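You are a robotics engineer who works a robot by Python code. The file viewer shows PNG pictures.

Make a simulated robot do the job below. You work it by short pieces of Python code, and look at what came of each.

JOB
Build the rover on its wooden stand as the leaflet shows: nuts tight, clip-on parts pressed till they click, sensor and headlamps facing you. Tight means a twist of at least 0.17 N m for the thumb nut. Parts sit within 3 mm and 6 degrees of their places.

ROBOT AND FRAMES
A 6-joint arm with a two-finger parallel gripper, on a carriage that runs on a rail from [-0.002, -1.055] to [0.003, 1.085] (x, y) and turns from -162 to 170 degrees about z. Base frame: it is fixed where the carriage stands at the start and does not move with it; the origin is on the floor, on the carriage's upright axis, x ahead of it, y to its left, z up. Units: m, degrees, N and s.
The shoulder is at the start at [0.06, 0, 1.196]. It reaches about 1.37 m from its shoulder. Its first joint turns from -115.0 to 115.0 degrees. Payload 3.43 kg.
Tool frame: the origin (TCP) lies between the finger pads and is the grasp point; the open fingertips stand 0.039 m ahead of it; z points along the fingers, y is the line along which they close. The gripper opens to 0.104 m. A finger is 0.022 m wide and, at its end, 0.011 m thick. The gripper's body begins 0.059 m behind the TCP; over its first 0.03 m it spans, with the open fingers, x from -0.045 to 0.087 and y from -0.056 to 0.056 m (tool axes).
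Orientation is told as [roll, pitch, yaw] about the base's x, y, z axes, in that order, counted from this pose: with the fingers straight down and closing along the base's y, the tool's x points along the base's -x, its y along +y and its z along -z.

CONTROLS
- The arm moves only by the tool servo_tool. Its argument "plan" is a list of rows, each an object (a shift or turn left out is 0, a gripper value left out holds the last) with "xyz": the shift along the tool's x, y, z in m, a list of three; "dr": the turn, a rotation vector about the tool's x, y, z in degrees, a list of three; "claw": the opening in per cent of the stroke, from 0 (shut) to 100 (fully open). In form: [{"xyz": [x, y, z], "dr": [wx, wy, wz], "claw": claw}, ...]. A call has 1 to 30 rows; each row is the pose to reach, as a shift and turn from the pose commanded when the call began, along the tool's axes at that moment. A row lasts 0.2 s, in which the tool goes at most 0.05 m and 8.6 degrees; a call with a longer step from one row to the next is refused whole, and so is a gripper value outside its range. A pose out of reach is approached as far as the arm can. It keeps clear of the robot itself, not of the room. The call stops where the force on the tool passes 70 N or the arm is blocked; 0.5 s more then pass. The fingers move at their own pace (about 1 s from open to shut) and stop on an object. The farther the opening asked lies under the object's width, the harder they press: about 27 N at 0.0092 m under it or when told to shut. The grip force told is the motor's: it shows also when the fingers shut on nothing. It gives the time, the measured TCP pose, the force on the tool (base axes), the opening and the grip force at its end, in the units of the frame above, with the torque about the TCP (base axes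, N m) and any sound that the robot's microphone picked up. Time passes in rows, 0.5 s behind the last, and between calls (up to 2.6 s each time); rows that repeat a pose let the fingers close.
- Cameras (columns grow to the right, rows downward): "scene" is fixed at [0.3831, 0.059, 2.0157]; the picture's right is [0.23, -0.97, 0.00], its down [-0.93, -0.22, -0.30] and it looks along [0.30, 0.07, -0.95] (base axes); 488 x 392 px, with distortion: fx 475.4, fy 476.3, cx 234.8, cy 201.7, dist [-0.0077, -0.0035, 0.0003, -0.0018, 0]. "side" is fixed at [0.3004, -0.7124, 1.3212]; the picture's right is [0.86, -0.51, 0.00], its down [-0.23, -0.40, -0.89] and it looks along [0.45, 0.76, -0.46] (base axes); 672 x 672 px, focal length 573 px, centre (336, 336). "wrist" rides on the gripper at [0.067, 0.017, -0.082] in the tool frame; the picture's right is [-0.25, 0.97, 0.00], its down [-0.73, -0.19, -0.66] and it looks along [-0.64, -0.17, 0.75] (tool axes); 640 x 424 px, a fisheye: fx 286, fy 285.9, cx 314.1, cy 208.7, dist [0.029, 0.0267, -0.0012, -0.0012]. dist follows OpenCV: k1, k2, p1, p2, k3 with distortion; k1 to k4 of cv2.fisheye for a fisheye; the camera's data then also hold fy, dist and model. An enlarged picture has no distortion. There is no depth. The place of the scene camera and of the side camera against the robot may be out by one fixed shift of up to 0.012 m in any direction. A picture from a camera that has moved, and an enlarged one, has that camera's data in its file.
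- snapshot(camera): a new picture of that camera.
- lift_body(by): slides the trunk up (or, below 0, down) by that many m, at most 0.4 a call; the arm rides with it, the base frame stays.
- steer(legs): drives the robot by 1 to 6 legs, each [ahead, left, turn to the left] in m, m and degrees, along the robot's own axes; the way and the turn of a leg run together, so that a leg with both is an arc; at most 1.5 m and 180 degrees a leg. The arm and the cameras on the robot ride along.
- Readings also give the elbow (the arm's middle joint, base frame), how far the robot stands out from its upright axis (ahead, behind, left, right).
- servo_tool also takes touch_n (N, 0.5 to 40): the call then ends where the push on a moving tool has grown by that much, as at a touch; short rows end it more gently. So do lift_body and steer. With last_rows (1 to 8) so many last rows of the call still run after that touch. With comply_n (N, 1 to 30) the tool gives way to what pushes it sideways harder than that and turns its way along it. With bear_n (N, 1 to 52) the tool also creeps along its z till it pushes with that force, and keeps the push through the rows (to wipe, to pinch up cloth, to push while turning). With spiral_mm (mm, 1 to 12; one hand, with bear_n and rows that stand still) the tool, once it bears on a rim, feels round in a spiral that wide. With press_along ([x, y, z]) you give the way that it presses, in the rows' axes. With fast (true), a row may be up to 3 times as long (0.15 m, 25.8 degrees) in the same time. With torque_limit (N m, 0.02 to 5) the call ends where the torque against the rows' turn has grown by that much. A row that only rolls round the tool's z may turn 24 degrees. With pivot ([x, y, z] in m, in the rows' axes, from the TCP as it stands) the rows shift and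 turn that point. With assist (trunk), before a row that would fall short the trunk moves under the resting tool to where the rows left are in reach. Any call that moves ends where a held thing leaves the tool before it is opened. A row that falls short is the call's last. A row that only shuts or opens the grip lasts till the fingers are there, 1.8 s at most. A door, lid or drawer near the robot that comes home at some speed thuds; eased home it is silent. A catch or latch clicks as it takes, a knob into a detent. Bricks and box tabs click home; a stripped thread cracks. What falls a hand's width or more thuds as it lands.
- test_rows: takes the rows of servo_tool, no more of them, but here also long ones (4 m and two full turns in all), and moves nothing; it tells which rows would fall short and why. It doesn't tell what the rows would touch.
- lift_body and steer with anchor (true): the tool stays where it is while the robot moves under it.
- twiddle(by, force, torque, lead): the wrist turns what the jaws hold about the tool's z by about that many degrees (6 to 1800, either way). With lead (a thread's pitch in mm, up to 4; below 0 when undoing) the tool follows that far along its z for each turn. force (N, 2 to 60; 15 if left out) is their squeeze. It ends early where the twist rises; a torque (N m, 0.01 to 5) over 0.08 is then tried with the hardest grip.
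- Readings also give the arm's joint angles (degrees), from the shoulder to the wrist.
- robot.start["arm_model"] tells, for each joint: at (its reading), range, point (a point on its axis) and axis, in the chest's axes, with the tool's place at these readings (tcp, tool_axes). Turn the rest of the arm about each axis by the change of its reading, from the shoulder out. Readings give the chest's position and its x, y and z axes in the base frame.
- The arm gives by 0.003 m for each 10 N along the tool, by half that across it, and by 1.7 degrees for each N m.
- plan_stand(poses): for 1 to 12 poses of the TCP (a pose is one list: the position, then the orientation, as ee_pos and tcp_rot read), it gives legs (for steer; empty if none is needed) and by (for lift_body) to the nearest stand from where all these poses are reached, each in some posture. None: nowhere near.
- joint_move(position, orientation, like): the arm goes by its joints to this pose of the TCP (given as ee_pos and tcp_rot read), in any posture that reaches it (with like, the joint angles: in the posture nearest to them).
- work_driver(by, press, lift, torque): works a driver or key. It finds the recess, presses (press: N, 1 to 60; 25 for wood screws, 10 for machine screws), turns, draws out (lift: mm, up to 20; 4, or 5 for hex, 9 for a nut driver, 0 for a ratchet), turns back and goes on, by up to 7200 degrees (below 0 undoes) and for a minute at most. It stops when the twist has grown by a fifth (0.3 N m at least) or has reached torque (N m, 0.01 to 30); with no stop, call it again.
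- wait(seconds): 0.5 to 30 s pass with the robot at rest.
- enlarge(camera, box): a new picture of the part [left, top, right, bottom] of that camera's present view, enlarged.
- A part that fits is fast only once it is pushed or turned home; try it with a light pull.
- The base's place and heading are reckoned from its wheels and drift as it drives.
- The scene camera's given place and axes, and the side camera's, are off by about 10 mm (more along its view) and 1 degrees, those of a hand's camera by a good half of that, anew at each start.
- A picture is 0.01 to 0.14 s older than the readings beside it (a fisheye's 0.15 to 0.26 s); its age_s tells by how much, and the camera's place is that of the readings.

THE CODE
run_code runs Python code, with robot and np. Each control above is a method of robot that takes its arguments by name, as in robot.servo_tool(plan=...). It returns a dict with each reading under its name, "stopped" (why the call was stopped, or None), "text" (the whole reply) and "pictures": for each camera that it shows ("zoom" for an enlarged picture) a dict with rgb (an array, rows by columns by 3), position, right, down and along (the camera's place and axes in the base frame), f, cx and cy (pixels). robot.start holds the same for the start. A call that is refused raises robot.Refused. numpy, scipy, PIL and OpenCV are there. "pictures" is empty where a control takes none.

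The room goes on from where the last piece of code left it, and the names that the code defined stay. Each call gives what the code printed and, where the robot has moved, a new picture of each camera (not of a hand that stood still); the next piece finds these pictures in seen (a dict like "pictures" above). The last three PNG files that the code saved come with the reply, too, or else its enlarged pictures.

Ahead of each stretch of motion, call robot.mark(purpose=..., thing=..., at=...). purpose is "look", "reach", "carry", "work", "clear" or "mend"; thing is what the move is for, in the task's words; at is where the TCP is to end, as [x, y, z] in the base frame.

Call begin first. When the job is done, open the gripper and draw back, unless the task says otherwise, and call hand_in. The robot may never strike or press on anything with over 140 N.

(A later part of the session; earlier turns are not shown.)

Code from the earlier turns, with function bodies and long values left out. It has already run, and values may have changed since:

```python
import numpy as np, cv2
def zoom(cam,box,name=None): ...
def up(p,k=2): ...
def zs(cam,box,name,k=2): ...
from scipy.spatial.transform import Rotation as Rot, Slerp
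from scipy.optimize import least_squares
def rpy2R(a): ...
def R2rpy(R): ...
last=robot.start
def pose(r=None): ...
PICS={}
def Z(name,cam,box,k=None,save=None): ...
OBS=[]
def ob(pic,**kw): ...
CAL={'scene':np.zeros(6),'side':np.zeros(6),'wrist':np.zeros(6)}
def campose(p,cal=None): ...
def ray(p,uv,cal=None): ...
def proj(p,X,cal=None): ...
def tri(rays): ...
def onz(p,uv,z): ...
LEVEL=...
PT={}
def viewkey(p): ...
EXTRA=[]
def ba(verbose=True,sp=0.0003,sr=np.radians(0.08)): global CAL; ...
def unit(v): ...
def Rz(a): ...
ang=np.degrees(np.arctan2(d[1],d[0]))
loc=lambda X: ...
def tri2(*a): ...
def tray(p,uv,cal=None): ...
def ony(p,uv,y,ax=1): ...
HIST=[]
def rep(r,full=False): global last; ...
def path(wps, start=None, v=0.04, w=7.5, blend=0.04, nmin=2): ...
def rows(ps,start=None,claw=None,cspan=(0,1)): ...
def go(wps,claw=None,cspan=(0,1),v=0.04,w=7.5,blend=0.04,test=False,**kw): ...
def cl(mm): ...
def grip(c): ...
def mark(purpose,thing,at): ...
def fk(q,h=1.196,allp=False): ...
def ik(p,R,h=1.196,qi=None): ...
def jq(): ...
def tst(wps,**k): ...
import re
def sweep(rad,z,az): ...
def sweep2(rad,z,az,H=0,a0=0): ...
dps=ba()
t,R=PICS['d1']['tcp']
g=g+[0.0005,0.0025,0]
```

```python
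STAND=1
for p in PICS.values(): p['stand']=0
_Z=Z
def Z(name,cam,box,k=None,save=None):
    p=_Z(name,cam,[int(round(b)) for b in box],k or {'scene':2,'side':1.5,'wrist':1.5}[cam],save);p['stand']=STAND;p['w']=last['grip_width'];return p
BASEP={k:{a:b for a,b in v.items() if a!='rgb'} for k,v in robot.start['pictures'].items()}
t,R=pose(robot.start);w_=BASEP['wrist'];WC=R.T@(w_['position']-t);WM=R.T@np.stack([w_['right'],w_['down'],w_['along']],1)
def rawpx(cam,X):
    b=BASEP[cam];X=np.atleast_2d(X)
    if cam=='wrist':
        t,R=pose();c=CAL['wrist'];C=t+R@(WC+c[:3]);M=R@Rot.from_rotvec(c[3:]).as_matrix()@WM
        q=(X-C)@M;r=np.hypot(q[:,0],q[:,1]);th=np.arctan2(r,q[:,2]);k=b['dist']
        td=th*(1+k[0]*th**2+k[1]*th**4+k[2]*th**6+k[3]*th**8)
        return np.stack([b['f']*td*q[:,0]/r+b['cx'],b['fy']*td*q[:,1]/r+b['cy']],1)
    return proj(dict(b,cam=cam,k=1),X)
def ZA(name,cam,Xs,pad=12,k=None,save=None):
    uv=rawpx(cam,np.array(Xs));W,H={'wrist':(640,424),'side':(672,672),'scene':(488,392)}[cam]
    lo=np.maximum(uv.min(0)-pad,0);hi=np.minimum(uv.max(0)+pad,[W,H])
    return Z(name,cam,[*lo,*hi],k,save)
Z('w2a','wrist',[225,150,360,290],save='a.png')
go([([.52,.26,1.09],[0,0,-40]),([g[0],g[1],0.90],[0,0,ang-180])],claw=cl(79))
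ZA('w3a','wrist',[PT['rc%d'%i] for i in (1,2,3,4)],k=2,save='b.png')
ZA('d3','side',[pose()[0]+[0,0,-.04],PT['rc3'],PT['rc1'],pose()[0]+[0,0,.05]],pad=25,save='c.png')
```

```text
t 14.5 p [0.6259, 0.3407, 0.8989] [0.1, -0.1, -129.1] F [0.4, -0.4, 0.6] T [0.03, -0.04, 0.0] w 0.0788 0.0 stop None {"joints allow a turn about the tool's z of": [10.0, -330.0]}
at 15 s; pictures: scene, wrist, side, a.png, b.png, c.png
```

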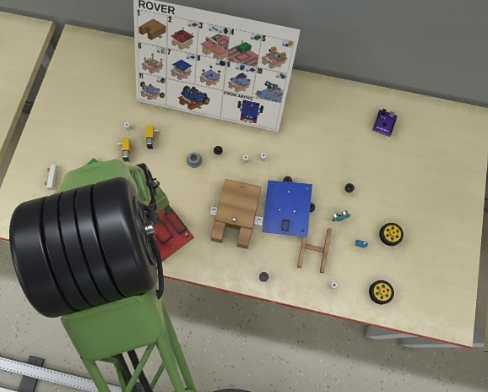

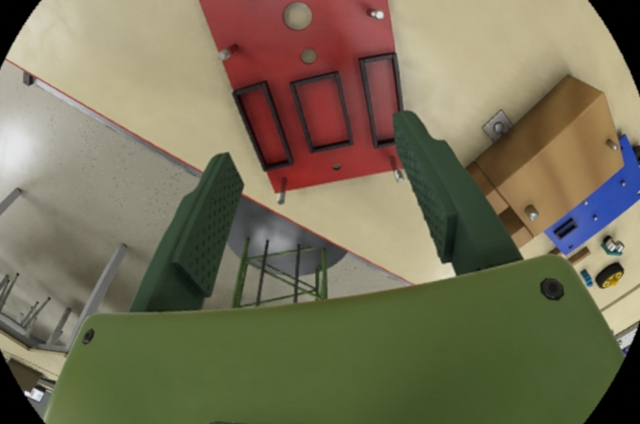

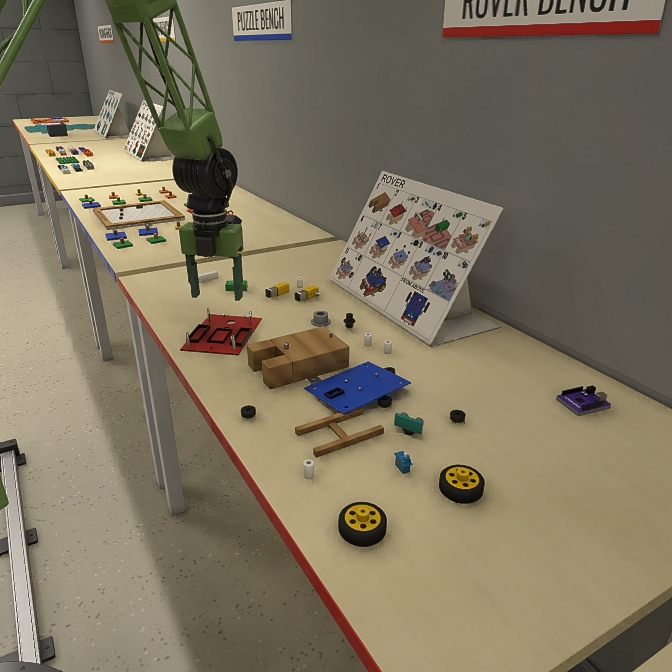

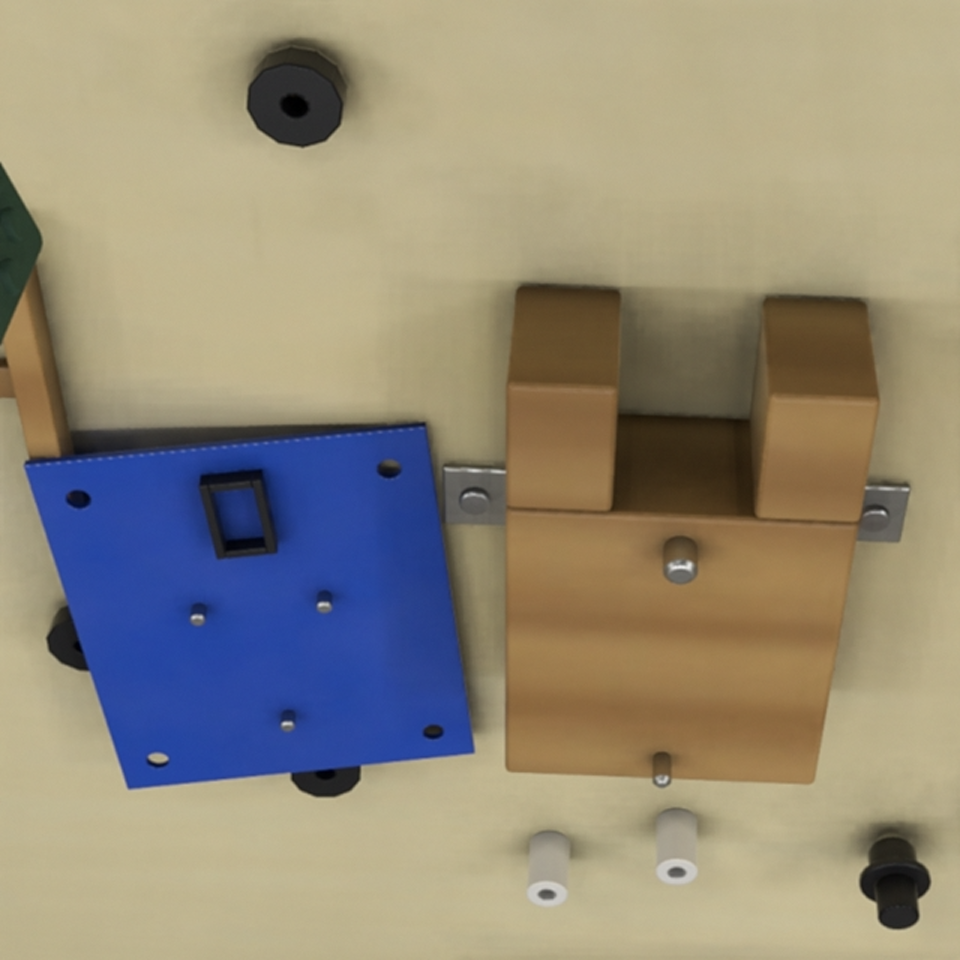

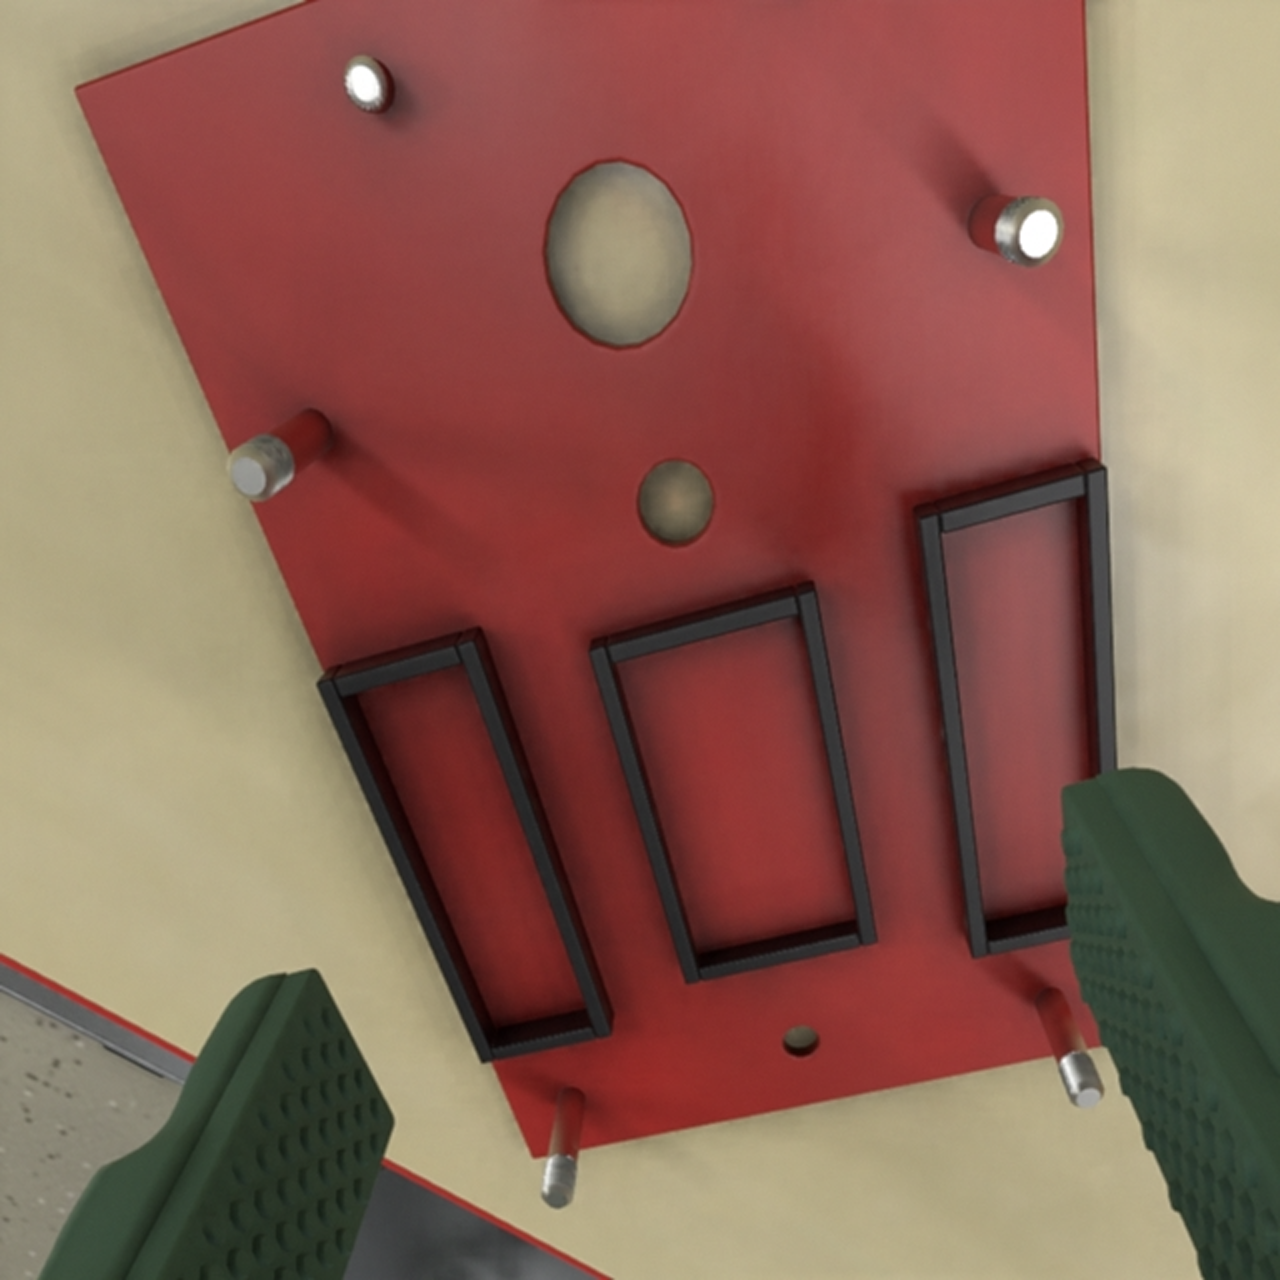

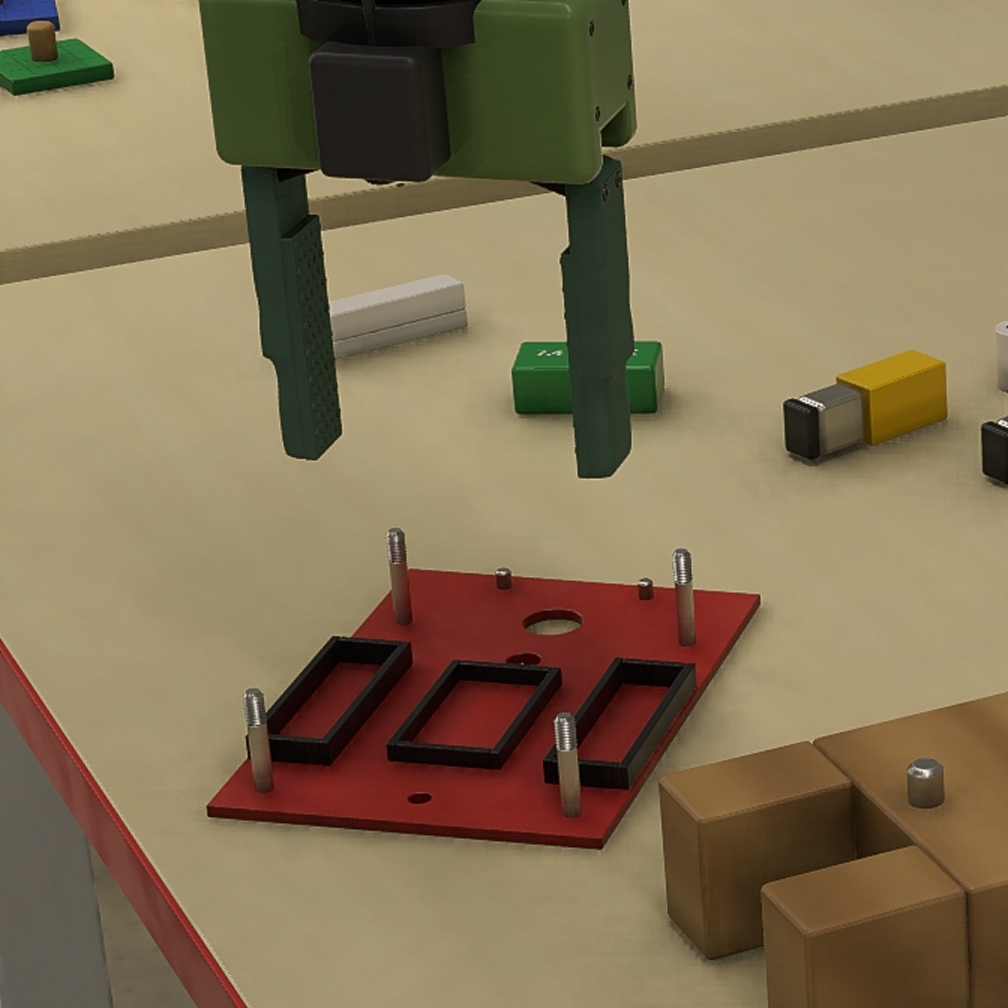

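```python
ob('w2a',nut4=(294,104),bh3=(78,498),bh4=(389,468),bh1=(433,731),bh2=(158,759),bc3=(25,463),bc4=(426,425),bc1=(474,752),bc2=(128,789),bp3=(198,620),bp2=(325,607),bp1=(288,725),pinA=(681,574),pinB=(662,782),sp3=(547,894),sp2=(677,872),cas=(899,915),scrR=(475,502))
ob('w3a',rc1=(75,90),rc4=(534,1158),rp1=(364,83),rs1=(249,477),rs2=(1038,233),rs3=(1086,1097),rs4=(557,1198),rh1=(618,254),rh2=(676,503),rh3=(801,1041))
FOB=[('f1',(1,-1,1),(908,180)),('f1',(-1,-1,1),(1007,358)),('f2',(1,1,1),(95,342)),('f1',(1,-1,0),(555,770)),('f1',(-1,-1,0),(755,955)),('f2',(1,1,0),(440,770)),('f2',(-1,1,0),(385,1003)),
 ('w3a',(1,-1,1),(318,969)),('w3a',(-1,-1,1),(395,1122)),('w3a',(1,1,1),(1063,790)),('d3',(-1,-1,1),(316,460)),('d3',(1,-1,1),(341,434)),('d3',(-1,1,1),(577,476)),('d3',(-1,1,2),(609,478)),('d3',(1,1,2),(631,450)),('d1',(1,-1,2),(686,1092)),('d1',(-1,-1,2),(815,1065))]
for n in('f1','f2','d1'):PICS[n]['w']=.1042
SC={0:np.zeros(3),1:np.zeros(3)};REF=1
FP=np.array([.0105,.039,0,-.027])
def viewkey(p): return (p['cam'],)+(tuple(np.round(p['tcp'][0],4)) if p['cam']=='wrist' else ())
DP={}
def truetcp(p,dp=None,sc=None):
    t,R=p['tcp'];d=(dp if dp is not None else DP).get(tuple(np.round(t,4)))
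    if d is not None: t=t+d[:3];R=Rot.from_rotvec(d[3:]).as_matrix()@R
    s=(sc or SC)[p['stand']];Q=Rot.from_rotvec([0,0,s[2]]).as_matrix()
    return Q@t+[s[0],s[1],0],Q@R
def campose(p,cal=None):
    cal=cal or CAL
    C=np.array(p['position']);M=np.stack([p['right'],p['down'],p['along']],1)
    c=cal[p['cam']]; dR=Rot.from_rotvec(c[3:]).as_matrix()
    if p['cam']=='wrist':
        t0,R0_=p['tcp'];Rc=M@WM.T; U,_,Vt=np.linalg.svd(Rc);Rc=U@Vt   # finer copy of the reading
        t,R=truetcp(dict(p,tcp=(t0,Rc)))
        return t+R@(WC+c[:3]),R@dR@WM
    return C+c[:3],dR@M
def tray(p,uv,cal=None):
    if isinstance(p,str):p=PICS[p]
    c=(cal or CAL)['wrist'];k=p['k']
    d=Rot.from_rotvec(c[3:]).as_matrix()@WM@np.array([(uv[0]/k-p['cx'])/p['f'],(uv[1]/k-p['cy'])/p['f'],1]);return WC+c[:3],unit(d)
def tproj(p,X):
    if isinstance(p,str):p=PICS[p]
    if p['cam']!='wrist':
        t,R=truetcp(p);return proj(p,np.asarray(X)@R.T+t)
    c=CAL['wrist'];q=(np.asarray(X)-WC-c[:3])@(Rot.from_rotvec(c[3:]).as_matrix()@WM)
    return np.stack([q[...,0]/q[...,2]*p['f']+p['cx'],q[...,1]/q[...,2]*p['f']+p['cy']],-1)*p['k']
def fpt(p,s): return np.array([s[0]*FP[0],s[1]*(PICS[p]['w']/2+FP[2]+(.0105 if s[2]==2 else 0)),FP[1] if s[2] else FP[3]])
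from collections import defaultdict
def ba(verbose=True,sp=0.0004,sr=np.radians(0.08)):
    global CAL,FP
    by=defaultdict(list)
    for p,n,uv in OBS: by[n].append((p,uv))
    ns=[n for n in by if len({viewkey(PICS[p]) for p,_ in by[n]})>1]
    vk=list(dict.fromkeys([tuple(np.round(PICS[p]['tcp'][0],4)) for p,n,uv in OBS if PICS[p]['cam']=='wrist' and n in ns]+[tuple(np.round(PICS[p]['tcp'][0],4)) for p,_,_ in FOB]))
    idx={n:i for i,n in enumerate(ns)};st=[s for s in SC if s!=REF]
    X0=np.array([PT[n] if n in PT else tri([ray(p,uv) for p,uv in by[n]])[0] for n in ns])
    grp=defaultdict(list)
    for p,n,uv in OBS:
        if n in idx: grp[p].append((idx[n],uv))
    grp={p:(np.array([a for a,b in v]),np.array([b for a,b in v])) for p,v in grp.items()}
    nv=len(vk);o1=22+3*len(st);o2=o1+6*nv
    def unpack(x):
        global CAL,FP
        CAL={'scene':x[:6],'side':x[6:12],'wrist':x[12:18]};FP=x[18:22]
        for i,s in enumerate(st):SC[s]=x[22+3*i:25+3*i]
        dps=x[o1:o2].reshape(-1,6)
        for k,d in zip(vk,dps):DP[k]=d
        return dps,x[o2:].reshape(-1,3)
    def f(x):
        dps,X=unpack(x.copy());r=[]
        for p,(ii,uv) in grp.items():
            P=PICS[p];d=np.linalg.norm(X[ii]-P['position'],axis=1); s=np.hypot(1.5,0.00012*P['f']*P['k']/d)
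            r.append(((proj(P,X[ii])-uv)/s[:,None]).ravel())
        for p,s,uv in FOB: r.append((tproj(p,fpt(p,s))-uv)/(4 if PICS[p]['cam']=='wrist' else 2.5))
        r.append((FP-[.0105,.0388,0,-.027])/[.0004,.0003,.0005,.005])
        for c,a,b in(('scene',.012,1),('side',.012,1),('wrist',.004,.5)):
            r+= [CAL[c][:3]/a,CAL[c][3:]/np.radians(b)]
        for s in st:r.append(SC[s]/[.002,.002,.007])
        r+=[dps[:,:3].ravel()/sp,dps[:,3:].ravel()/sr]
        for L in LEVEL:
            z=X[[idx[n] for n in L if n in idx],2]
            if len(z)>1:r.append((z-z.mean())/0.0003)
        D={n:X[i] for n,i in idx.items()}
        for e in EXTRA: r.append(np.atleast_1d(e(D)))
        return np.concatenate(r)
    x0=np.r_[CAL['scene'],CAL['side'],CAL['wrist'],FP,np.ravel([SC[s] for s in st]),np.ravel([DP.get(k,np.zeros(6)) for k in vk]),X0.ravel()]
    s=least_squares(f,x0,loss='soft_l1',f_scale=2,x_scale=1e-3,max_nfev=25,ftol=1e-5)
    dps,X=unpack(s.x)
    for n,i in idx.items(): PT[n]=X[i]
    sd=np.sqrt(np.diag(np.linalg.inv(s.jac.T@s.jac)))
    if verbose:
        print('cost',round(s.cost,1),len(s.fun),'FP',FP*1000,{k:v*[1000,1000,57.3] for k,v in SC.items()})
        for i,c in enumerate(CAL):print(c,(CAL[c][:3]*1000).round(1),np.degrees(CAL[c][3:]).round(2),'sd',(sd[6*i:6*i+3]*1000).round(1),np.degrees(sd[6*i+3:6*i+6]).round(2))
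        for p,n,uv in OBS:
            if n in idx:
                e=proj(p,PT[n])-uv
                P=PICS[p];mm=np.linalg.norm(e)*np.linalg.norm(PT[n]-P['position'])/P['f']/P['k']*1000
                if np.linalg.norm(e)>4 and mm>0.5: print('res',p,n,e.round(1),round(mm,2))
        print('fing',[(p,tuple((tproj(p,fpt(p,s))-uv).round().astype(int).tolist())) for p,s,uv in FOB if np.linalg.norm(tproj(p,fpt(p,s))-uv)>5])
        print((dps*[1000,1000,1000,57.3,57.3,57.3]).round(2))
import time;t0=time.time();ba();print(time.time()-t0)
c=np.mean([PT['rc%d'%i] for i in (1,2,3,4)],0)
d=(PT['rc1']+PT['rc2']-PT['rc3']-PT['rc4']);ang=np.degrees(np.arctan2(d[1],d[0]));print(c,ang)
for n in PT:
    if n[0]=='r' and n!='ring':print(n,loc(PT[n]),end=' ')
print(PT['pinA'],PT['pinB'],PT['stFR'])
```

```text
cost 129.7 473 FP [ 10.4494  38.8102   0.6916 -27.9857] {0: array([-0.1182,  2.2461, -0.0229]), 1: array([0., 0., 0.])}
scene [-0.5 11.1 -3.1] [ 0.06  0.95 -0.81] sd [3.  2.9 1.9] [0.12 0.14 0.14]
side [-11.4  12.6  -7.2] [ 0.71 -0.69 -0.16] sd [2.4 2.  1.3] [0.06 0.07 0.14]
wrist [-2.2  1.6 -2. ] [0.5  0.66 0.26] sd [0.3 0.3 0.6] [0.07 0.08 0.15]
fing [('f1', (-8, 16)), ('f1', (-3, 15)), ('f2', (6, 7)), ('w3a', (6, -8)), ('w3a', (6, -12)), ('w3a', (-8, -9)), ('d1', (7, -7)), ('d1', (-2, -9))]
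[[ 0.14  0.45 -0.33  0.02  0.01 -0.01]
 [-0.14 -0.34 -0.16  0.06 -0.11 -0.02]
 [-0.25 -1.21 -0.18 -0.14  0.14 -1.23]
 [ 0.27  0.8   1.1  -0.01 -0.02  0.24]]
25.30009937286377
[0.6329 0.3437 0.7798] 50.550305624928235
rc1 [85.  59.9 -0.1] rc2 [ 84.4 -59.9  -0. ] rc3 [-84.8 -59.7   0.1] rc4 [-84.6  59.7   0. ] rs1 [45.  47.2 32.3] rs2 [ 44.8 -46.9  32.3] rs3 [-71.9 -46.5  32.2] rs4 [-71.7  47.2  32.2] rp1 [76.3 24.1  6.1] rp2 [ 76.1 -23.9   5.8] rh1 [53.4  0.1 -0. ] rh2 [24.1  0.1  0.2] rh3 [-69.9   0.1   0.1] [0.6833 0.1444 0.832 ] [0.7773 0.1438 0.8312] [0.7884 0.0941 0.8202]
at 15 s; pictures: none, as the robot has not moved
```

```python
for n in ['w0a','w1a','w2a','w3a']:
    p=PICS[n];t,R=p['tcp'];M=np.stack([p['right'],p['down'],p['along']],1)
    Rc=M@WM.T;print(n,t,R2rpy(R).round(2),R2rpy(Rc).round(2),(p['position']-Rc@WC-t)*1000)
def pnp(names):
    oo=[(PICS[p],PT[n],uv) for p,n,uv in OBS if p in names and n in PT]
    key=tuple(np.round(oo[0][0]['tcp'][0],4));old=DP.get(key)
    def f(d):
        DP[key]=d;return np.concatenate([proj(p,X)-uv for p,X,uv in oo])
    s=least_squares(f,np.zeros(6),x_scale=1e-3);DP[key]=old
    print(names,(s.x*[1000,1000,1000,57.3,57.3,57.3]).round(2),np.sqrt(np.mean(s.fun**2)))
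for n in (['w0a','w0b','w0c'],['w1a','w1b'],['w2a'],['w3a']):pnp(n)
print(HIST[-1])
```

```text
w0a [ 0.3915 -0.0445  1.3144] [-0.1  0.3 -7. ] [-0.1  0.3 -7. ] [-0.0157  0.0187  0.0157]
w1a [ 0.3904 -0.0442  0.916 ] [-0.1  0.2 -7. ] [-0.09  0.22 -7.  ] [ 1.1048  0.1079 -1.4005]
w2a [0.3754 0.1255 1.1148] [-0.3  0.3 18.2] [-0.32  0.2  18.18] [-2.1918  1.3866 -0.3048]
w3a [0.6259 0.3407 0.8989] [   0.1   -0.1 -129.1] [   0.06   -0.02 -129.1 ] [-0.0286  1.8911  1.5409]
['w0a', 'w0b', 'w0c'] [ 0.17  1.27 -0.11 -0.04  0.02 -0.04] 0.6740982118595106
['w1a', 'w1b'] [ 0.05 -0.21  0.13  0.04 -0.07 -0.02] 1.2040097879995848
['w2a'] [-0.2  -2.39 -0.21 -0.02  0.14 -1.17] 0.48265674207011755
['w3a'] [ 0.31  0.97  0.94 -0.09 -0.    0.32] 0.6727627544383724
{'stopped': None, 'text': "time_s: 14.5\nee_pos: [0.6259, 0.3407, 0.8989]\ntcp_rot: [0.1, -0.1, -129.1]\ncontact_force: [0.4, -0.4, 0.6]\ntorque: [0.03, -0.04, 0.0]\ngrip_width: 0.0788\ngrasp_force: 0.0\njoint angles: [-3.7, 36.0, 0.0, 122.8, -0.4, 21.2, 158.3]\nelbow: [0.4408, 0.2405, 1.5264]\njoints allow a turn about the tool's z of: [10.0, -330.0]\ntrunk travel left (down, up): [-0.611, 0.379]\nrobot x, y, heading: [-0.0007, -0.0034, 25.4]\nstands out: [0.805, 0.672, 1.246, 1.219]\nchest position: [0.0001, -0.0003, 0.9967]\nchest axes: [[0.9049, 0.4256, 0.0001], [-0.4256, 0.9049, 0.0], [-0.0001, 0.0, 1.0]]", 'time_s': 14.5, 'ee_pos': [0.6259, 0.3407, 0.8989], 'tcp_rot': [0.1, -0.1, -129.1], 'contact_force': [0.4, -0.4, 0.6], 'torque': [0.03, -0.04, 0.0], 'grip_width': 0.0788, 'grasp_force': 0.0, 'joint angles': [-3.7, 36.0, 0.0, 122.8, -0.4, 21.2, 158.3], 'elbow': [0.4408, 0.2405, 1.5264], "joints allow a turn about the tool's z of": [10.0, -330.0], 'trunk travel left (down, up)': [-0.611, 0.379], 'robot x, y, heading': [-0.0007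, -0.0034, 25.4], 'stands out': [0.805, 0.672, 1.246, 1.219], 'chest position': [0.0001, -0.0003, 0.9967], 'chest axes': [[0.9049, 0.4256, 0.0001], [-0.4256, 0.9049, 0.0], [-0.0001, 0.0, 1.0]]}
at 15 s; pictures: none, as the robot has not moved
```

```python
def gray(p): return cv2.cvtColor(p['rgb'],cv2.COLOR_RGB2GRAY).astype(np.float32)
def picpose(p):
    M=np.stack([p['right'],p['down'],p['along']],1);U,_,Vt=np.linalg.svd(M@WM.T);Rc=U@Vt
    return p['position']-Rc@WC,Rc
box=[250,0,360,110]
a=zoom('wrist',box);print(picpose(a)[0],a['age_s'])
rep(robot.wait(seconds=0.5))
b=zoom('wrist',box);print(picpose(b)[0],R2rpy(picpose(b)[1]),b['age_s'])
print(cv2.phaseCorrelate(gray(a),gray(b)),a['f'])
```

```text
[0.6259 0.3426 0.9004] 0.193
t 15.0 p [0.6259, 0.3406, 0.8991] [0.2, -0.1, -129.0] F [-0.2, 0.4, 0.2] T [0.03, -0.03, 0.01] w 0.0788 0.0 stop None {'mean force': [-0.05, -0.26, 0.25]}
[0.6258 0.3424 0.9006] [   0.0691    0.0022 -128.9992] 0.172
((-1.2061849093381625, 0.4963660342995695), 0.5448271160572767) 1220.2
at 15 s; pictures: scene, wrist, side, 112_zoom.png, 114_zoom.png
```

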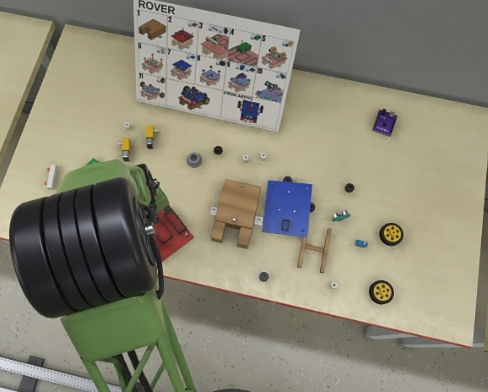

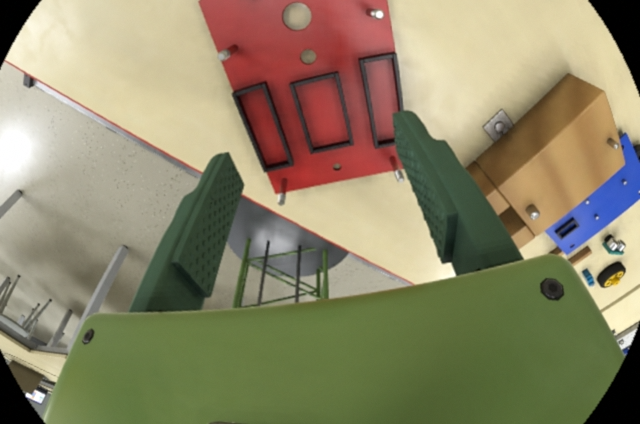

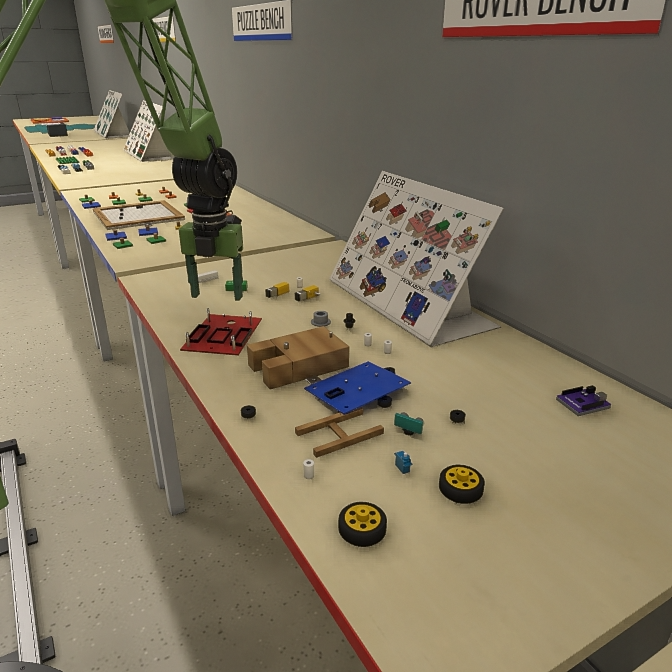

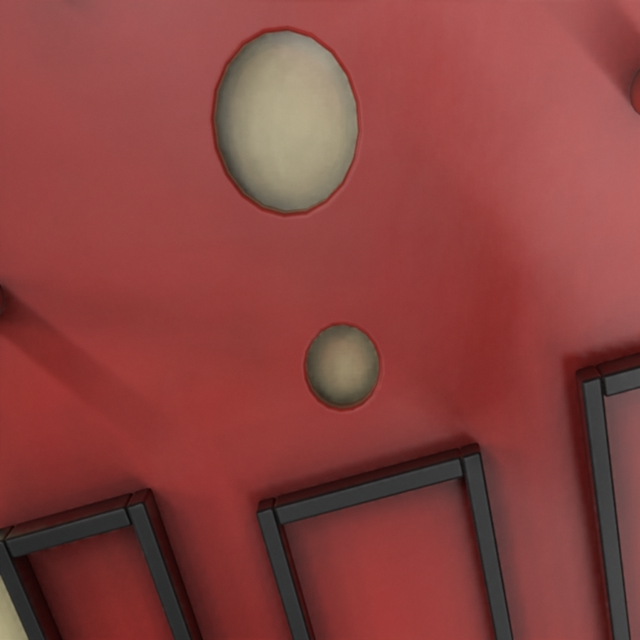

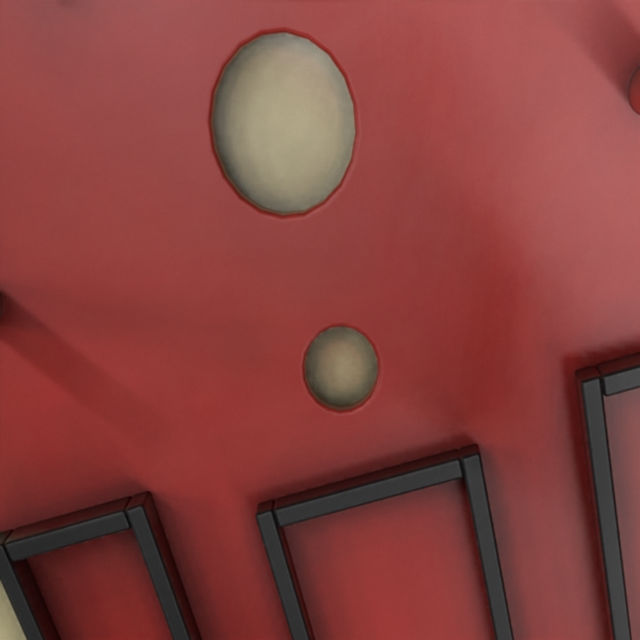

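```python
t,R=pose(robot.start);print(WC)
WC=np.array([.067,.017,-.082])
for p in PICS.values():
    if p['cam']=='wrist':
        tp,Rc=picpose(p);p['tcp']=((p['tcp'][0]+tp)/2,Rc);print(((tp-p['tcp'][0])*2000).round(1),end='')
PICS['d1']['tcp']=PICS['w1a']['tcp'];PICS['d3']['tcp']=PICS['w3a']['tcp']
def here():
    tp,Rc=picpose(robot.snapshot(camera='wrist')['pictures']['wrist']);t,R=pose()
    return (t+tp)/2,Rot.from_matrix([R,Rc]).mean().as_matrix()
HERE={}
def Z(name,cam,box,k=None,save=None):
    p=_Z(name,cam,[int(round(b)) for b in box],k or {'scene':2,'side':1.5,'wrist':1.5}[cam],save);p['stand']=STAND;p['w']=last['grip_width']
    if last['time_s'] not in HERE:HERE[last['time_s']]=here()
    p['tcp']=HERE[last['time_s']];return p
def campose(p,cal=None):
    c=CAL[p['cam']]; dR=Rot.from_rotvec(c[3:]).as_matrix()
    if p['cam']=='wrist':
        t,R=truetcp(p);return t+R@(WC+c[:3]),R@dR@WM
    return np.array(p['position'])+c[:3],dR@np.stack([p['right'],p['down'],p['along']],1)
vkey=lambda p:tuple(np.round(PICS[p]['tcp'][0],4))
LOOSE={vkey('w2a'):30}
DP.clear()
from scipy.optimize._numdiff import approx_derivative, group_columns
def fastls(f,x0,**kw):
    J=approx_derivative(f,x0+np.random.randn(len(x0))*1e-5,method='2-point',abs_step=1e-6);S=np.abs(J)>1e-7
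    import scipy.sparse as sps
    S=sps.csc_matrix(S);gr=group_columns(S)
    return least_squares(f,x0,jac=lambda x:approx_derivative(f,x,method='2-point',abs_step=1e-7,sparsity=(S,gr)).toarray(),**kw)
def ba(verbose=True,sp=0.0006,sr=np.radians(0.08)):
    global CAL,FP
    by=defaultdict(list)
    for p,n,uv in OBS: by[n].append((p,uv))
    ns=[n for n in by if len({viewkey(PICS[p]) for p,_ in by[n]})>1]
    vk=list(dict.fromkeys([vkey(p) for p,n,uv in OBS if PICS[p]['cam']=='wrist' and n in ns]+[vkey(p) for p,_,_ in FOB]))
    lo=np.array([LOOSE.get(k,1) for k in vk])[:,None]
    idx={n:i for i,n in enumerate(ns)};st=[s for s in SC if s!=REF]
    X0=np.array([PT[n] if n in PT else tri([ray(p,uv) for p,uv in by[n]])[0] for n in ns])
    grp=defaultdict(list)
    for p,n,uv in OBS:
        if n in idx: grp[p].append((idx[n],uv))
    grp={p:(np.array([a for a,b in v]),np.array([b for a,b in v])) for p,v in grp.items()}
    sg={p:np.hypot(1.5,0.00012*PICS[p]['f']*PICS[p]['k']/np.linalg.norm(X0[ii]-PICS[p]['position'],axis=1))[:,None] for p,(ii,uv) in grp.items()}
    nv=len(vk);o1=22+3*len(st);o2=o1+6*nv
    def unpack(x):
        global CAL,FP
        CAL={'scene':x[:6],'side':x[6:12],'wrist':x[12:18]};FP=x[18:22]
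        for i,s in enumerate(st):SC[s]=x[22+3*i:25+3*i]
        dps=x[o1:o2].reshape(-1,6)
        for k,d in zip(vk,dps):DP[k]=d
        return dps,x[o2:].reshape(-1,3)
    def f(x):
        dps,X=unpack(x.copy());r=[]
        for p,(ii,uv) in grp.items(): r.append(((proj(p,X[ii])-uv)/sg[p]).ravel())
        for p,s,uv in FOB: r.append((tproj(p,fpt(p,s))-uv)/(5 if PICS[p]['cam']=='wrist' else 3))
        r.append((FP-[.0105,.0388,0,-.027])/[.0004,.0003,.0007,.005])
        for c,a,b in(('scene',.012,1),('side',.012,1),('wrist',.004,.5)):
            r+= [CAL[c][:3]/a,CAL[c][3:]/np.radians(b)]
        for s in st:r.append(SC[s]/[.002,.002,.007])
        r+=[(dps[:,:3]/lo).ravel()/sp,(dps[:,3:]/lo).ravel()/sr]
        for L in LEVEL:
            z=X[[idx[n] for n in L if n in idx],2]
            if len(z)>1:r.append((z-z.mean())/0.0002)
        D={n:X[i] for n,i in idx.items()}
        for e in EXTRA: r.append(np.atleast_1d(e(D)))
        return np.concatenate(r)
    x0=np.r_[CAL['scene'],CAL['side'],CAL['wrist'],FP,np.ravel([SC[s] for s in st]),np.ravel([DP.get(k,np.zeros(6)) for k in vk]),X0.ravel()]
    s=fastls(f,x0,loss='soft_l1',f_scale=2,x_scale=1e-3,max_nfev=40,ftol=1e-6)
    dps,X=unpack(s.x)
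    for n,i in idx.items(): PT[n]=X[i]
    sd=np.sqrt(np.diag(np.linalg.inv(s.jac.T@s.jac)))
    if verbose:
        print('cost',round(s.cost,1),len(s.fun),'FP',FP*1000,{k:(v*[1000,1000,57.3]).round(2) for k,v in SC.items()})
        for i,c in enumerate(CAL):print(c,(CAL[c][:3]*1000).round(1),np.degrees(CAL[c][3:]).round(2),'sd',(sd[6*i:6*i+3]*1000).round(1),np.degrees(sd[6*i+3:6*i+6]).round(2))
        for p,n,uv in OBS:
            if n in idx:
                e=proj(p,PT[n])-uv
                P=PICS[p];mm=np.linalg.norm(e)*np.linalg.norm(PT[n]-P['position'])/P['f']/P['k']*1000
                if np.linalg.norm(e)>4 and mm>0.5: print('res',p,n,e.round(1),round(mm,2))
        print('fing',[(p,tuple((tproj(p,fpt(p,s))-uv).round().astype(int).tolist())) for p,s,uv in FOB if np.linalg.norm(tproj(p,fpt(p,s))-uv)>5])
        print((dps*[1000,1000,1000,57.3,57.3,57.3]).round(2)[-6:])
t0=time.time();ba();print(time.time()-t0)
c=np.mean([PT['rc%d'%i] for i in (1,2,3,4)],0)
d=(PT['rc1']+PT['rc2']-PT['rc3']-PT['rc4']);ang=np.degrees(np.arctan2(d[1],d[0]));print(c,ang)
for n in PT:
    if n[0]=='r' and n!='ring':print(n,loc(PT[n]),end=' ')
print(PT['pinA'],PT['pinB'],PT['stFR'])
t,R=truetcp(PICS['w3a']);print(loc(t),R2rpy(R))
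```

```text
[ 0.0668  0.0176 -0.0829]
[0.3 0.6 0.9][0.3 0.6 0.9][0.3 0.6 0.9][0.3 0.6 0.9][0.3 0.6 0.9][ 1.4  0.7 -0.5][ 1.4  0.7 -0.5][-2.2  2.   0.6][0.3 1.4 2.4]cost 65.9 473 FP [ 10.5389  38.8202   0.8266 -28.4129] {0: array([-1.24,  0.47, -0.35]), 1: array([0., 0., 0.])}
scene [-5.5  4.4  1. ] [ 0.24  0.74 -0.64] sd [3.2 3.1 2.2] [0.13 0.15 0.17]
side [-11.6   5.6  -5.9] [ 0.76 -0.75 -0.04] sd [3.1 2.4 1.4] [0.06 0.07 0.16]
wrist [-1.8  1.3 -3.4] [ 0.32  0.47 -0.24] sd [0.4 0.3 0.6] [0.07 0.09 0.17]
fing [('f1', (-10, 8)), ('f1', (-6, 10)), ('f2', (5, 8)), ('f1', (-1, -8)), ('w3a', (5, -13)), ('w3a', (4, -16)), ('w3a', (-8, -9)), ('d1', (6, -5)), ('d1', (-3, -6))]
[[-0.24  0.19 -0.04 -0.03  0.07 -0.01]
 [ 0.13 -0.15 -0.38  0.   -0.   -0.  ]
 [-0.26 -7.55  0.22 -0.05  0.2  -1.43]
 [ 0.15 -0.06  0.44 -0.04 -0.01  0.05]]
3.0480477809906006
[0.6327 0.3428 0.78  ] 50.72840616927026
rc1 [85.4 60.1  0. ] rc2 [ 85.1 -60.1   0. ] rc3 [-85.3 -59.9  -0. ] rc4 [-85.1  59.9  -0. ] rs1 [45.3 47.5 32.3] rs2 [ 45.4 -47.   32.3] rs3 [-72.4 -46.8  32.2] rs4 [-72.1  47.5  32.3] rp1 [76.8 24.3  6.2] rp2 [ 76.6 -24.    6. ] rh1 [53.8  0.2 -0. ] rh2 [24.4  0.1  0.1] rh3 [-70.3   0.1   0.1] [0.6836 0.1425 0.8325] [0.7781 0.1423 0.8316] [0.7895 0.0925 0.8204]
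[ -5.2   4.1 120.5] [   0.0873   -0.0459 -129.0509]
at 15 s; pictures: none, as the robot has not moved
```

```python
for p,s,uv in FOB:
    if PICS[p]['cam']=='wrist': print(p,s,(ony(p,uv,s[0]*.0105,0)*1000).round(1),PICS[p]['w']*500)
t,R=pose()
Z('f3','wrist',[130,130,290,310],save='a.png');Z('f4','wrist',[370,95,530,275],save='b.png')
```

```text
f1 (1, -1, 1) [ 10.5 -52.4  40.3] 52.1
f1 (-1, -1, 1) [-10.5 -52.6  40.3] 52.1
f2 (1, 1, 1) [10.5 53.1 41. ] 52.1
f1 (1, -1, 0) [ 10.5 -52.6 -29. ] 52.1
f1 (-1, -1, 0) [-10.5 -52.7 -28.4] 52.1
f2 (1, 1, 0) [ 10.5  53.1 -28.3] 52.1
f2 (-1, 1, 0) [-10.5  53.  -28.1] 52.1
w3a (1, -1, 1) [ 10.5 -40.1  36. ] 39.4
w3a (-1, -1, 1) [-10.5 -40.   35.5] 39.4
w3a (1, 1, 1) [10.5 40.5 36.3] 39.4
at 15 s; pictures: a.png, b.png
```

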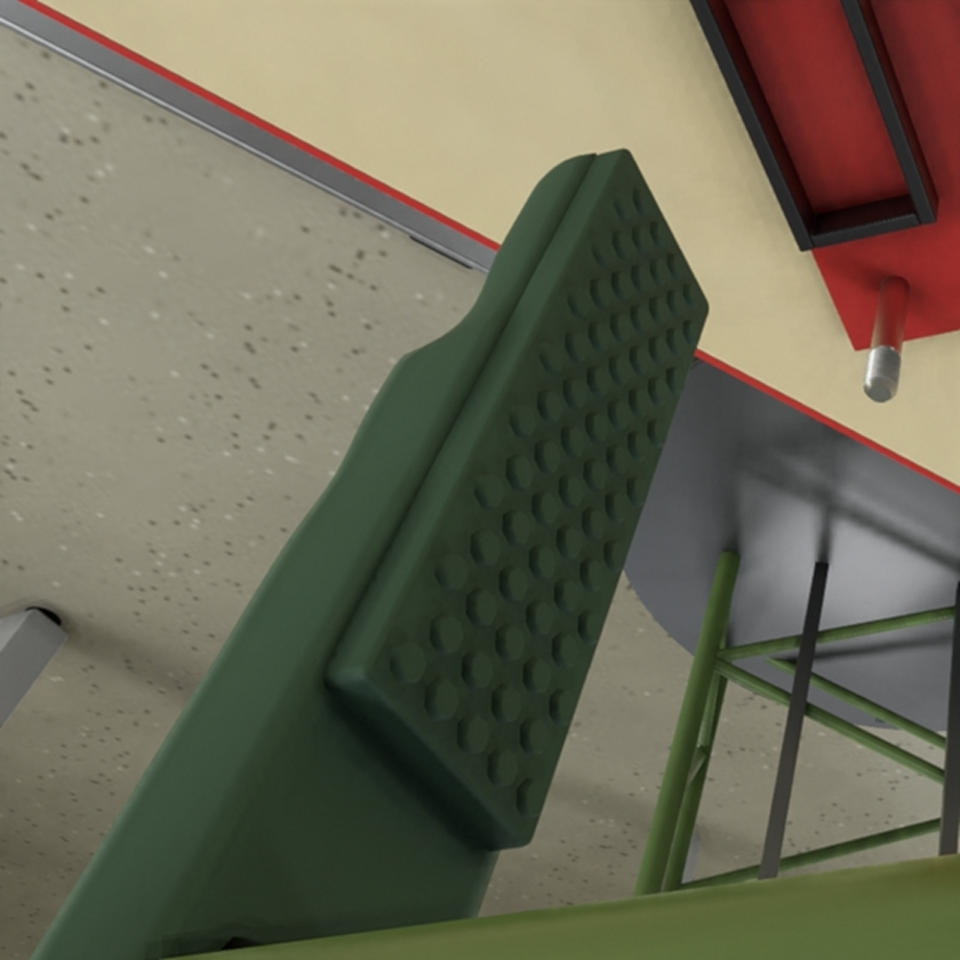

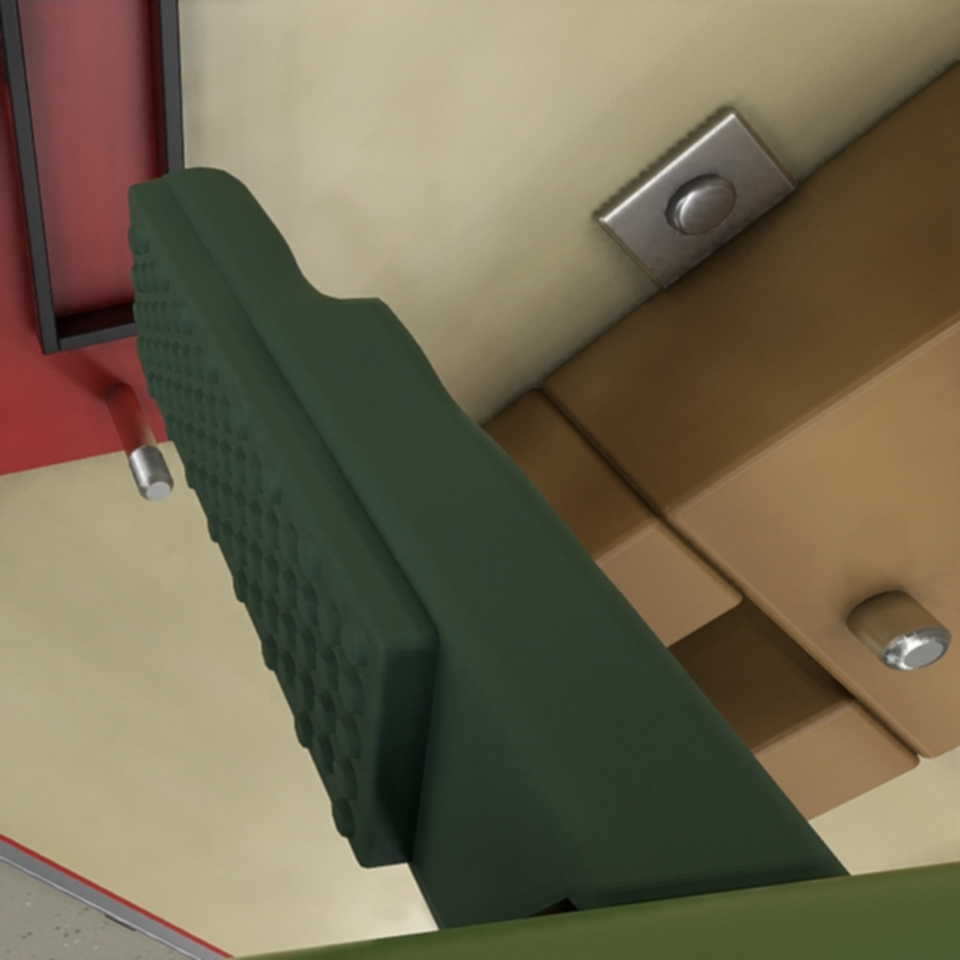

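```python
N=[('f3',(1,-1,1),(627,150)),('f3',(-1,-1,1),(709,308)),('f3',(1,-1,0),(363,680)),('f3',(-1,-1,0),(528,843)),('f4',(1,1,1),(129,188)),('f4',(1,1,0),(378,652)),('f4',(-1,1,0),(365,866))]
for p,s,uv in N: print(p,s,(ony(p,uv,s[0]*.0105,0)*1000).round(1))
for n in ('f1','f2','f3','f4','w3a'):print(n,PICS[n]['f'],PICS[n]['cx'],PICS[n]['cy'],PICS[n]['k'],PICS[n]['rgb'].shape)
```

```text
f3 (1, -1, 1) [ 10.5 -40.4  36. ]
f3 (-1, -1, 1) [-10.5 -40.1  35.6]
f3 (1, -1, 0) [ 10.5 -40.7 -33.4]
f3 (-1, -1, 0) [-10.5 -40.5 -32.9]
f4 (1, 1, 1) [10.5 40.4 36.6]
f4 (1, 1, 0) [ 10.5  40.  -33.2]
f4 (-1, 1, 0) [-10.5  40.5 -32.9]
f1 760.3 744.4 243.6 2 (640, 640, 3)
f2 624.7 -193.6 414.4 2 (640, 640, 3)
f3 859.9 685.8 276.8 1.5 (640, 640, 3)
f4 808.9 -149.0 409.6 1.5 (640, 640, 3)
w3a 619.6 350.8 612.2 2 (640, 640, 3)
at 15 s; pictures: none, as the robot has not moved
```

```python
FOB+=N
SL=[0.177,0.0]
def retr(w): return SL[0]*(.1042-w)+SL[1]*(.1042-w)**2
def tipz(w): return .039-retr(w)
def fpt(p,s):
    w=PICS[p]['w'];return np.array([s[0]*FP[0],s[1]*(w/2+FP[2]+(.0100 if s[2]==2 else 0)),(FP[1] if s[2] else FP[3])-retr(w)])
ba()
c=np.mean([PT['rc%d'%i] for i in (1,2,3,4)],0)
d=(PT['rc1']+PT['rc2']-PT['rc3']-PT['rc4']);ang=np.degrees(np.arctan2(d[1],d[0]));print(c,ang)
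for n in PT:
    if n[0]=='r' and n!='ring':print(n,loc(PT[n]),end=' ')
print(PT['pinA'],PT['pinB'],PT['stFR'])
t,R=truetcp(PICS['w3a']);print(loc(t),R2rpy(R))
for nm,uv,z in [('mLo',(318,686),.008),('mLi',(478,638),.008),('mLinner',(336,697),.008),('mLinner',(463,660),.008),('mRi',(917,516),.008),('mRinner',(941,531),.008),('mRinner',(1087,493),.008),('mRo',(1107,470),.008),('b',(590,650),.006),('b',(815,588),.006),('b',(686,981),.006),('b',(877,942),.006),('mL',(481,1062),.008),('mL',(609,1036),.008),('mR',(971,956),.008)]:
    print(nm,loc(onz('w3a',uv,c[2]+z)))
```

```text
cost 45.8 493 FP [ 10.5566  38.8384   1.0981 -30.6693] {0: array([-0.98,  1.98, -0.33]), 1: array([0., 0., 0.])}
scene [-4.9  7.9  2.7] [ 0.12  0.76 -0.71] sd [3.2 3.1 2.2] [0.13 0.14 0.15]
side [-12.3   7.2  -3.8] [ 0.75 -0.79 -0.09] sd [2.9 2.4 1.3] [0.06 0.07 0.15]
wrist [-1.5  1.8 -5.8] [ 0.43  0.48 -0.1 ] sd [0.3 0.3 0.6] [0.07 0.09 0.14]
fing [('f1', (-2, -5)), ('f2', (2, 6)), ('d1', (7, 0)), ('f3', (7, -5))]
[[-0.16  0.3   0.02 -0.02  0.05  0.01]
 [ 0.07 -0.13  0.15 -0.   -0.   -0.04]
 [ 0.27 -6.37 -0.08  0.01  0.19 -1.37]
 [ 0.13 -0.19 -0.17 -0.02  0.02  0.08]
 [-0.    0.   -0.    0.    0.    0.  ]]
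[0.633  0.3431 0.7827] 50.61141497251867
rc1 [85.1 60.1  0. ] rc2 [ 84.9 -60.1   0. ] rc3 [-85.1 -59.8   0. ] rc4 [-85.   59.8  -0. ] rs1 [45.2 47.4 32.2] rs2 [ 45.2 -46.8  32.2] rs3 [-72.  -46.7  32.1] rs4 [-71.9  47.4  32.1] rp1 [76.5 24.2  6.3] rp2 [ 76.5 -23.9   5.8] rh1 [53.6  0.2 -0. ] rh2 [24.3  0.2  0.1] rh3 [-70.    0.1   0. ] [0.6837 0.1431 0.8351] [0.7781 0.1427 0.8343] [0.7895 0.093  0.8231]
[ -5.8   4.1 117.3] [   0.057    -0.0446 -129.0234]
mLo [15.2 59.1  8. ]
mLi [15.7 32.8  8. ]
mLinner [13.  57.1  8. ]
mLinner [13.4 36.1  8. ]
mRi [ 15.9 -32.8   8. ]
mRinner [ 13.2 -35.9   8. ]
mRinner [ 12.9 -56.1   8. ]
mRo [ 15.1 -58.9   8. ]
b [ 9.6 17.4  6. ]
b [  9.7 -17.3   6. ]
b [-48.7  17.6   6. ]
b [-49.3 -17.2   6. ]
mL [-55.   59.2   8. ]
mL [-55.3  34.    8. ]
mR [-54.9 -32.8   8. ]
at 15 s; pictures: none, as the robot has not moved
```

```python
def est():
    if last['time_s'] not in HERE:HERE[last['time_s']]=here()
    return truetcp({'tcp':HERE[last['time_s']],'stand':STAND})
def go(wps,claw=None,cspan=(0,1),v=0.04,w=7.5,blend=0.04,test=False,nmin=2,**kw):
    st=est();ps=path(wps,start=st,v=v,w=w,blend=blend,nmin=nmin)
    if test:
        rw=rows(ps,start=st);k=int(np.ceil(len(rw)/30));rw=rw[::-1][::k][::-1]
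        print(len(ps),robot.test_rows(plan=rw)['text']);return
    first=True
    while ps:
        m=len(ps) if len(ps)<=30 else min(30,int(np.ceil(len(ps)/np.ceil(len(ps)/30))))
        r=rep(robot.servo_tool(plan=rows(ps[:m],start=st,claw=claw,cspan=cspan if first else (0,1)),**kw));st=ps[m-1];ps=ps[m:];first=False
        if r['stopped']:break
    return r
g=c+Rz(ang)@[-0.006,0,0];zg=c[2]+tipz(.0788)
mark('reach','red chassis plate',[g[0],g[1],zg])
go([([g[0],g[1],zg+0.04],[0,0,ang-180]),([g[0],g[1],zg+0.012],None)],v=.025,blend=.015)
ZA('w4a','wrist',[c+Rz(ang)@[x,y,0] for x in(-.075,.06) for y in(-.06,.06)],pad=3,k=2,save='a.png')
print(loc(est()[0]))
```

```text
t 16.4 p [0.6297, 0.3374, 0.8295] [-0.2, 0.3, -129.5] F [-0.2, -0.3, 0.5] T [-0.02, 0.0, 0.0] w 0.0788 0.1 stop None {"joints allow a turn about the tool's z of": [10.0, -330.0]}
[-6.3 -0.5 46.8]
at 16 s; pictures: scene, wrist, side, a.png
```

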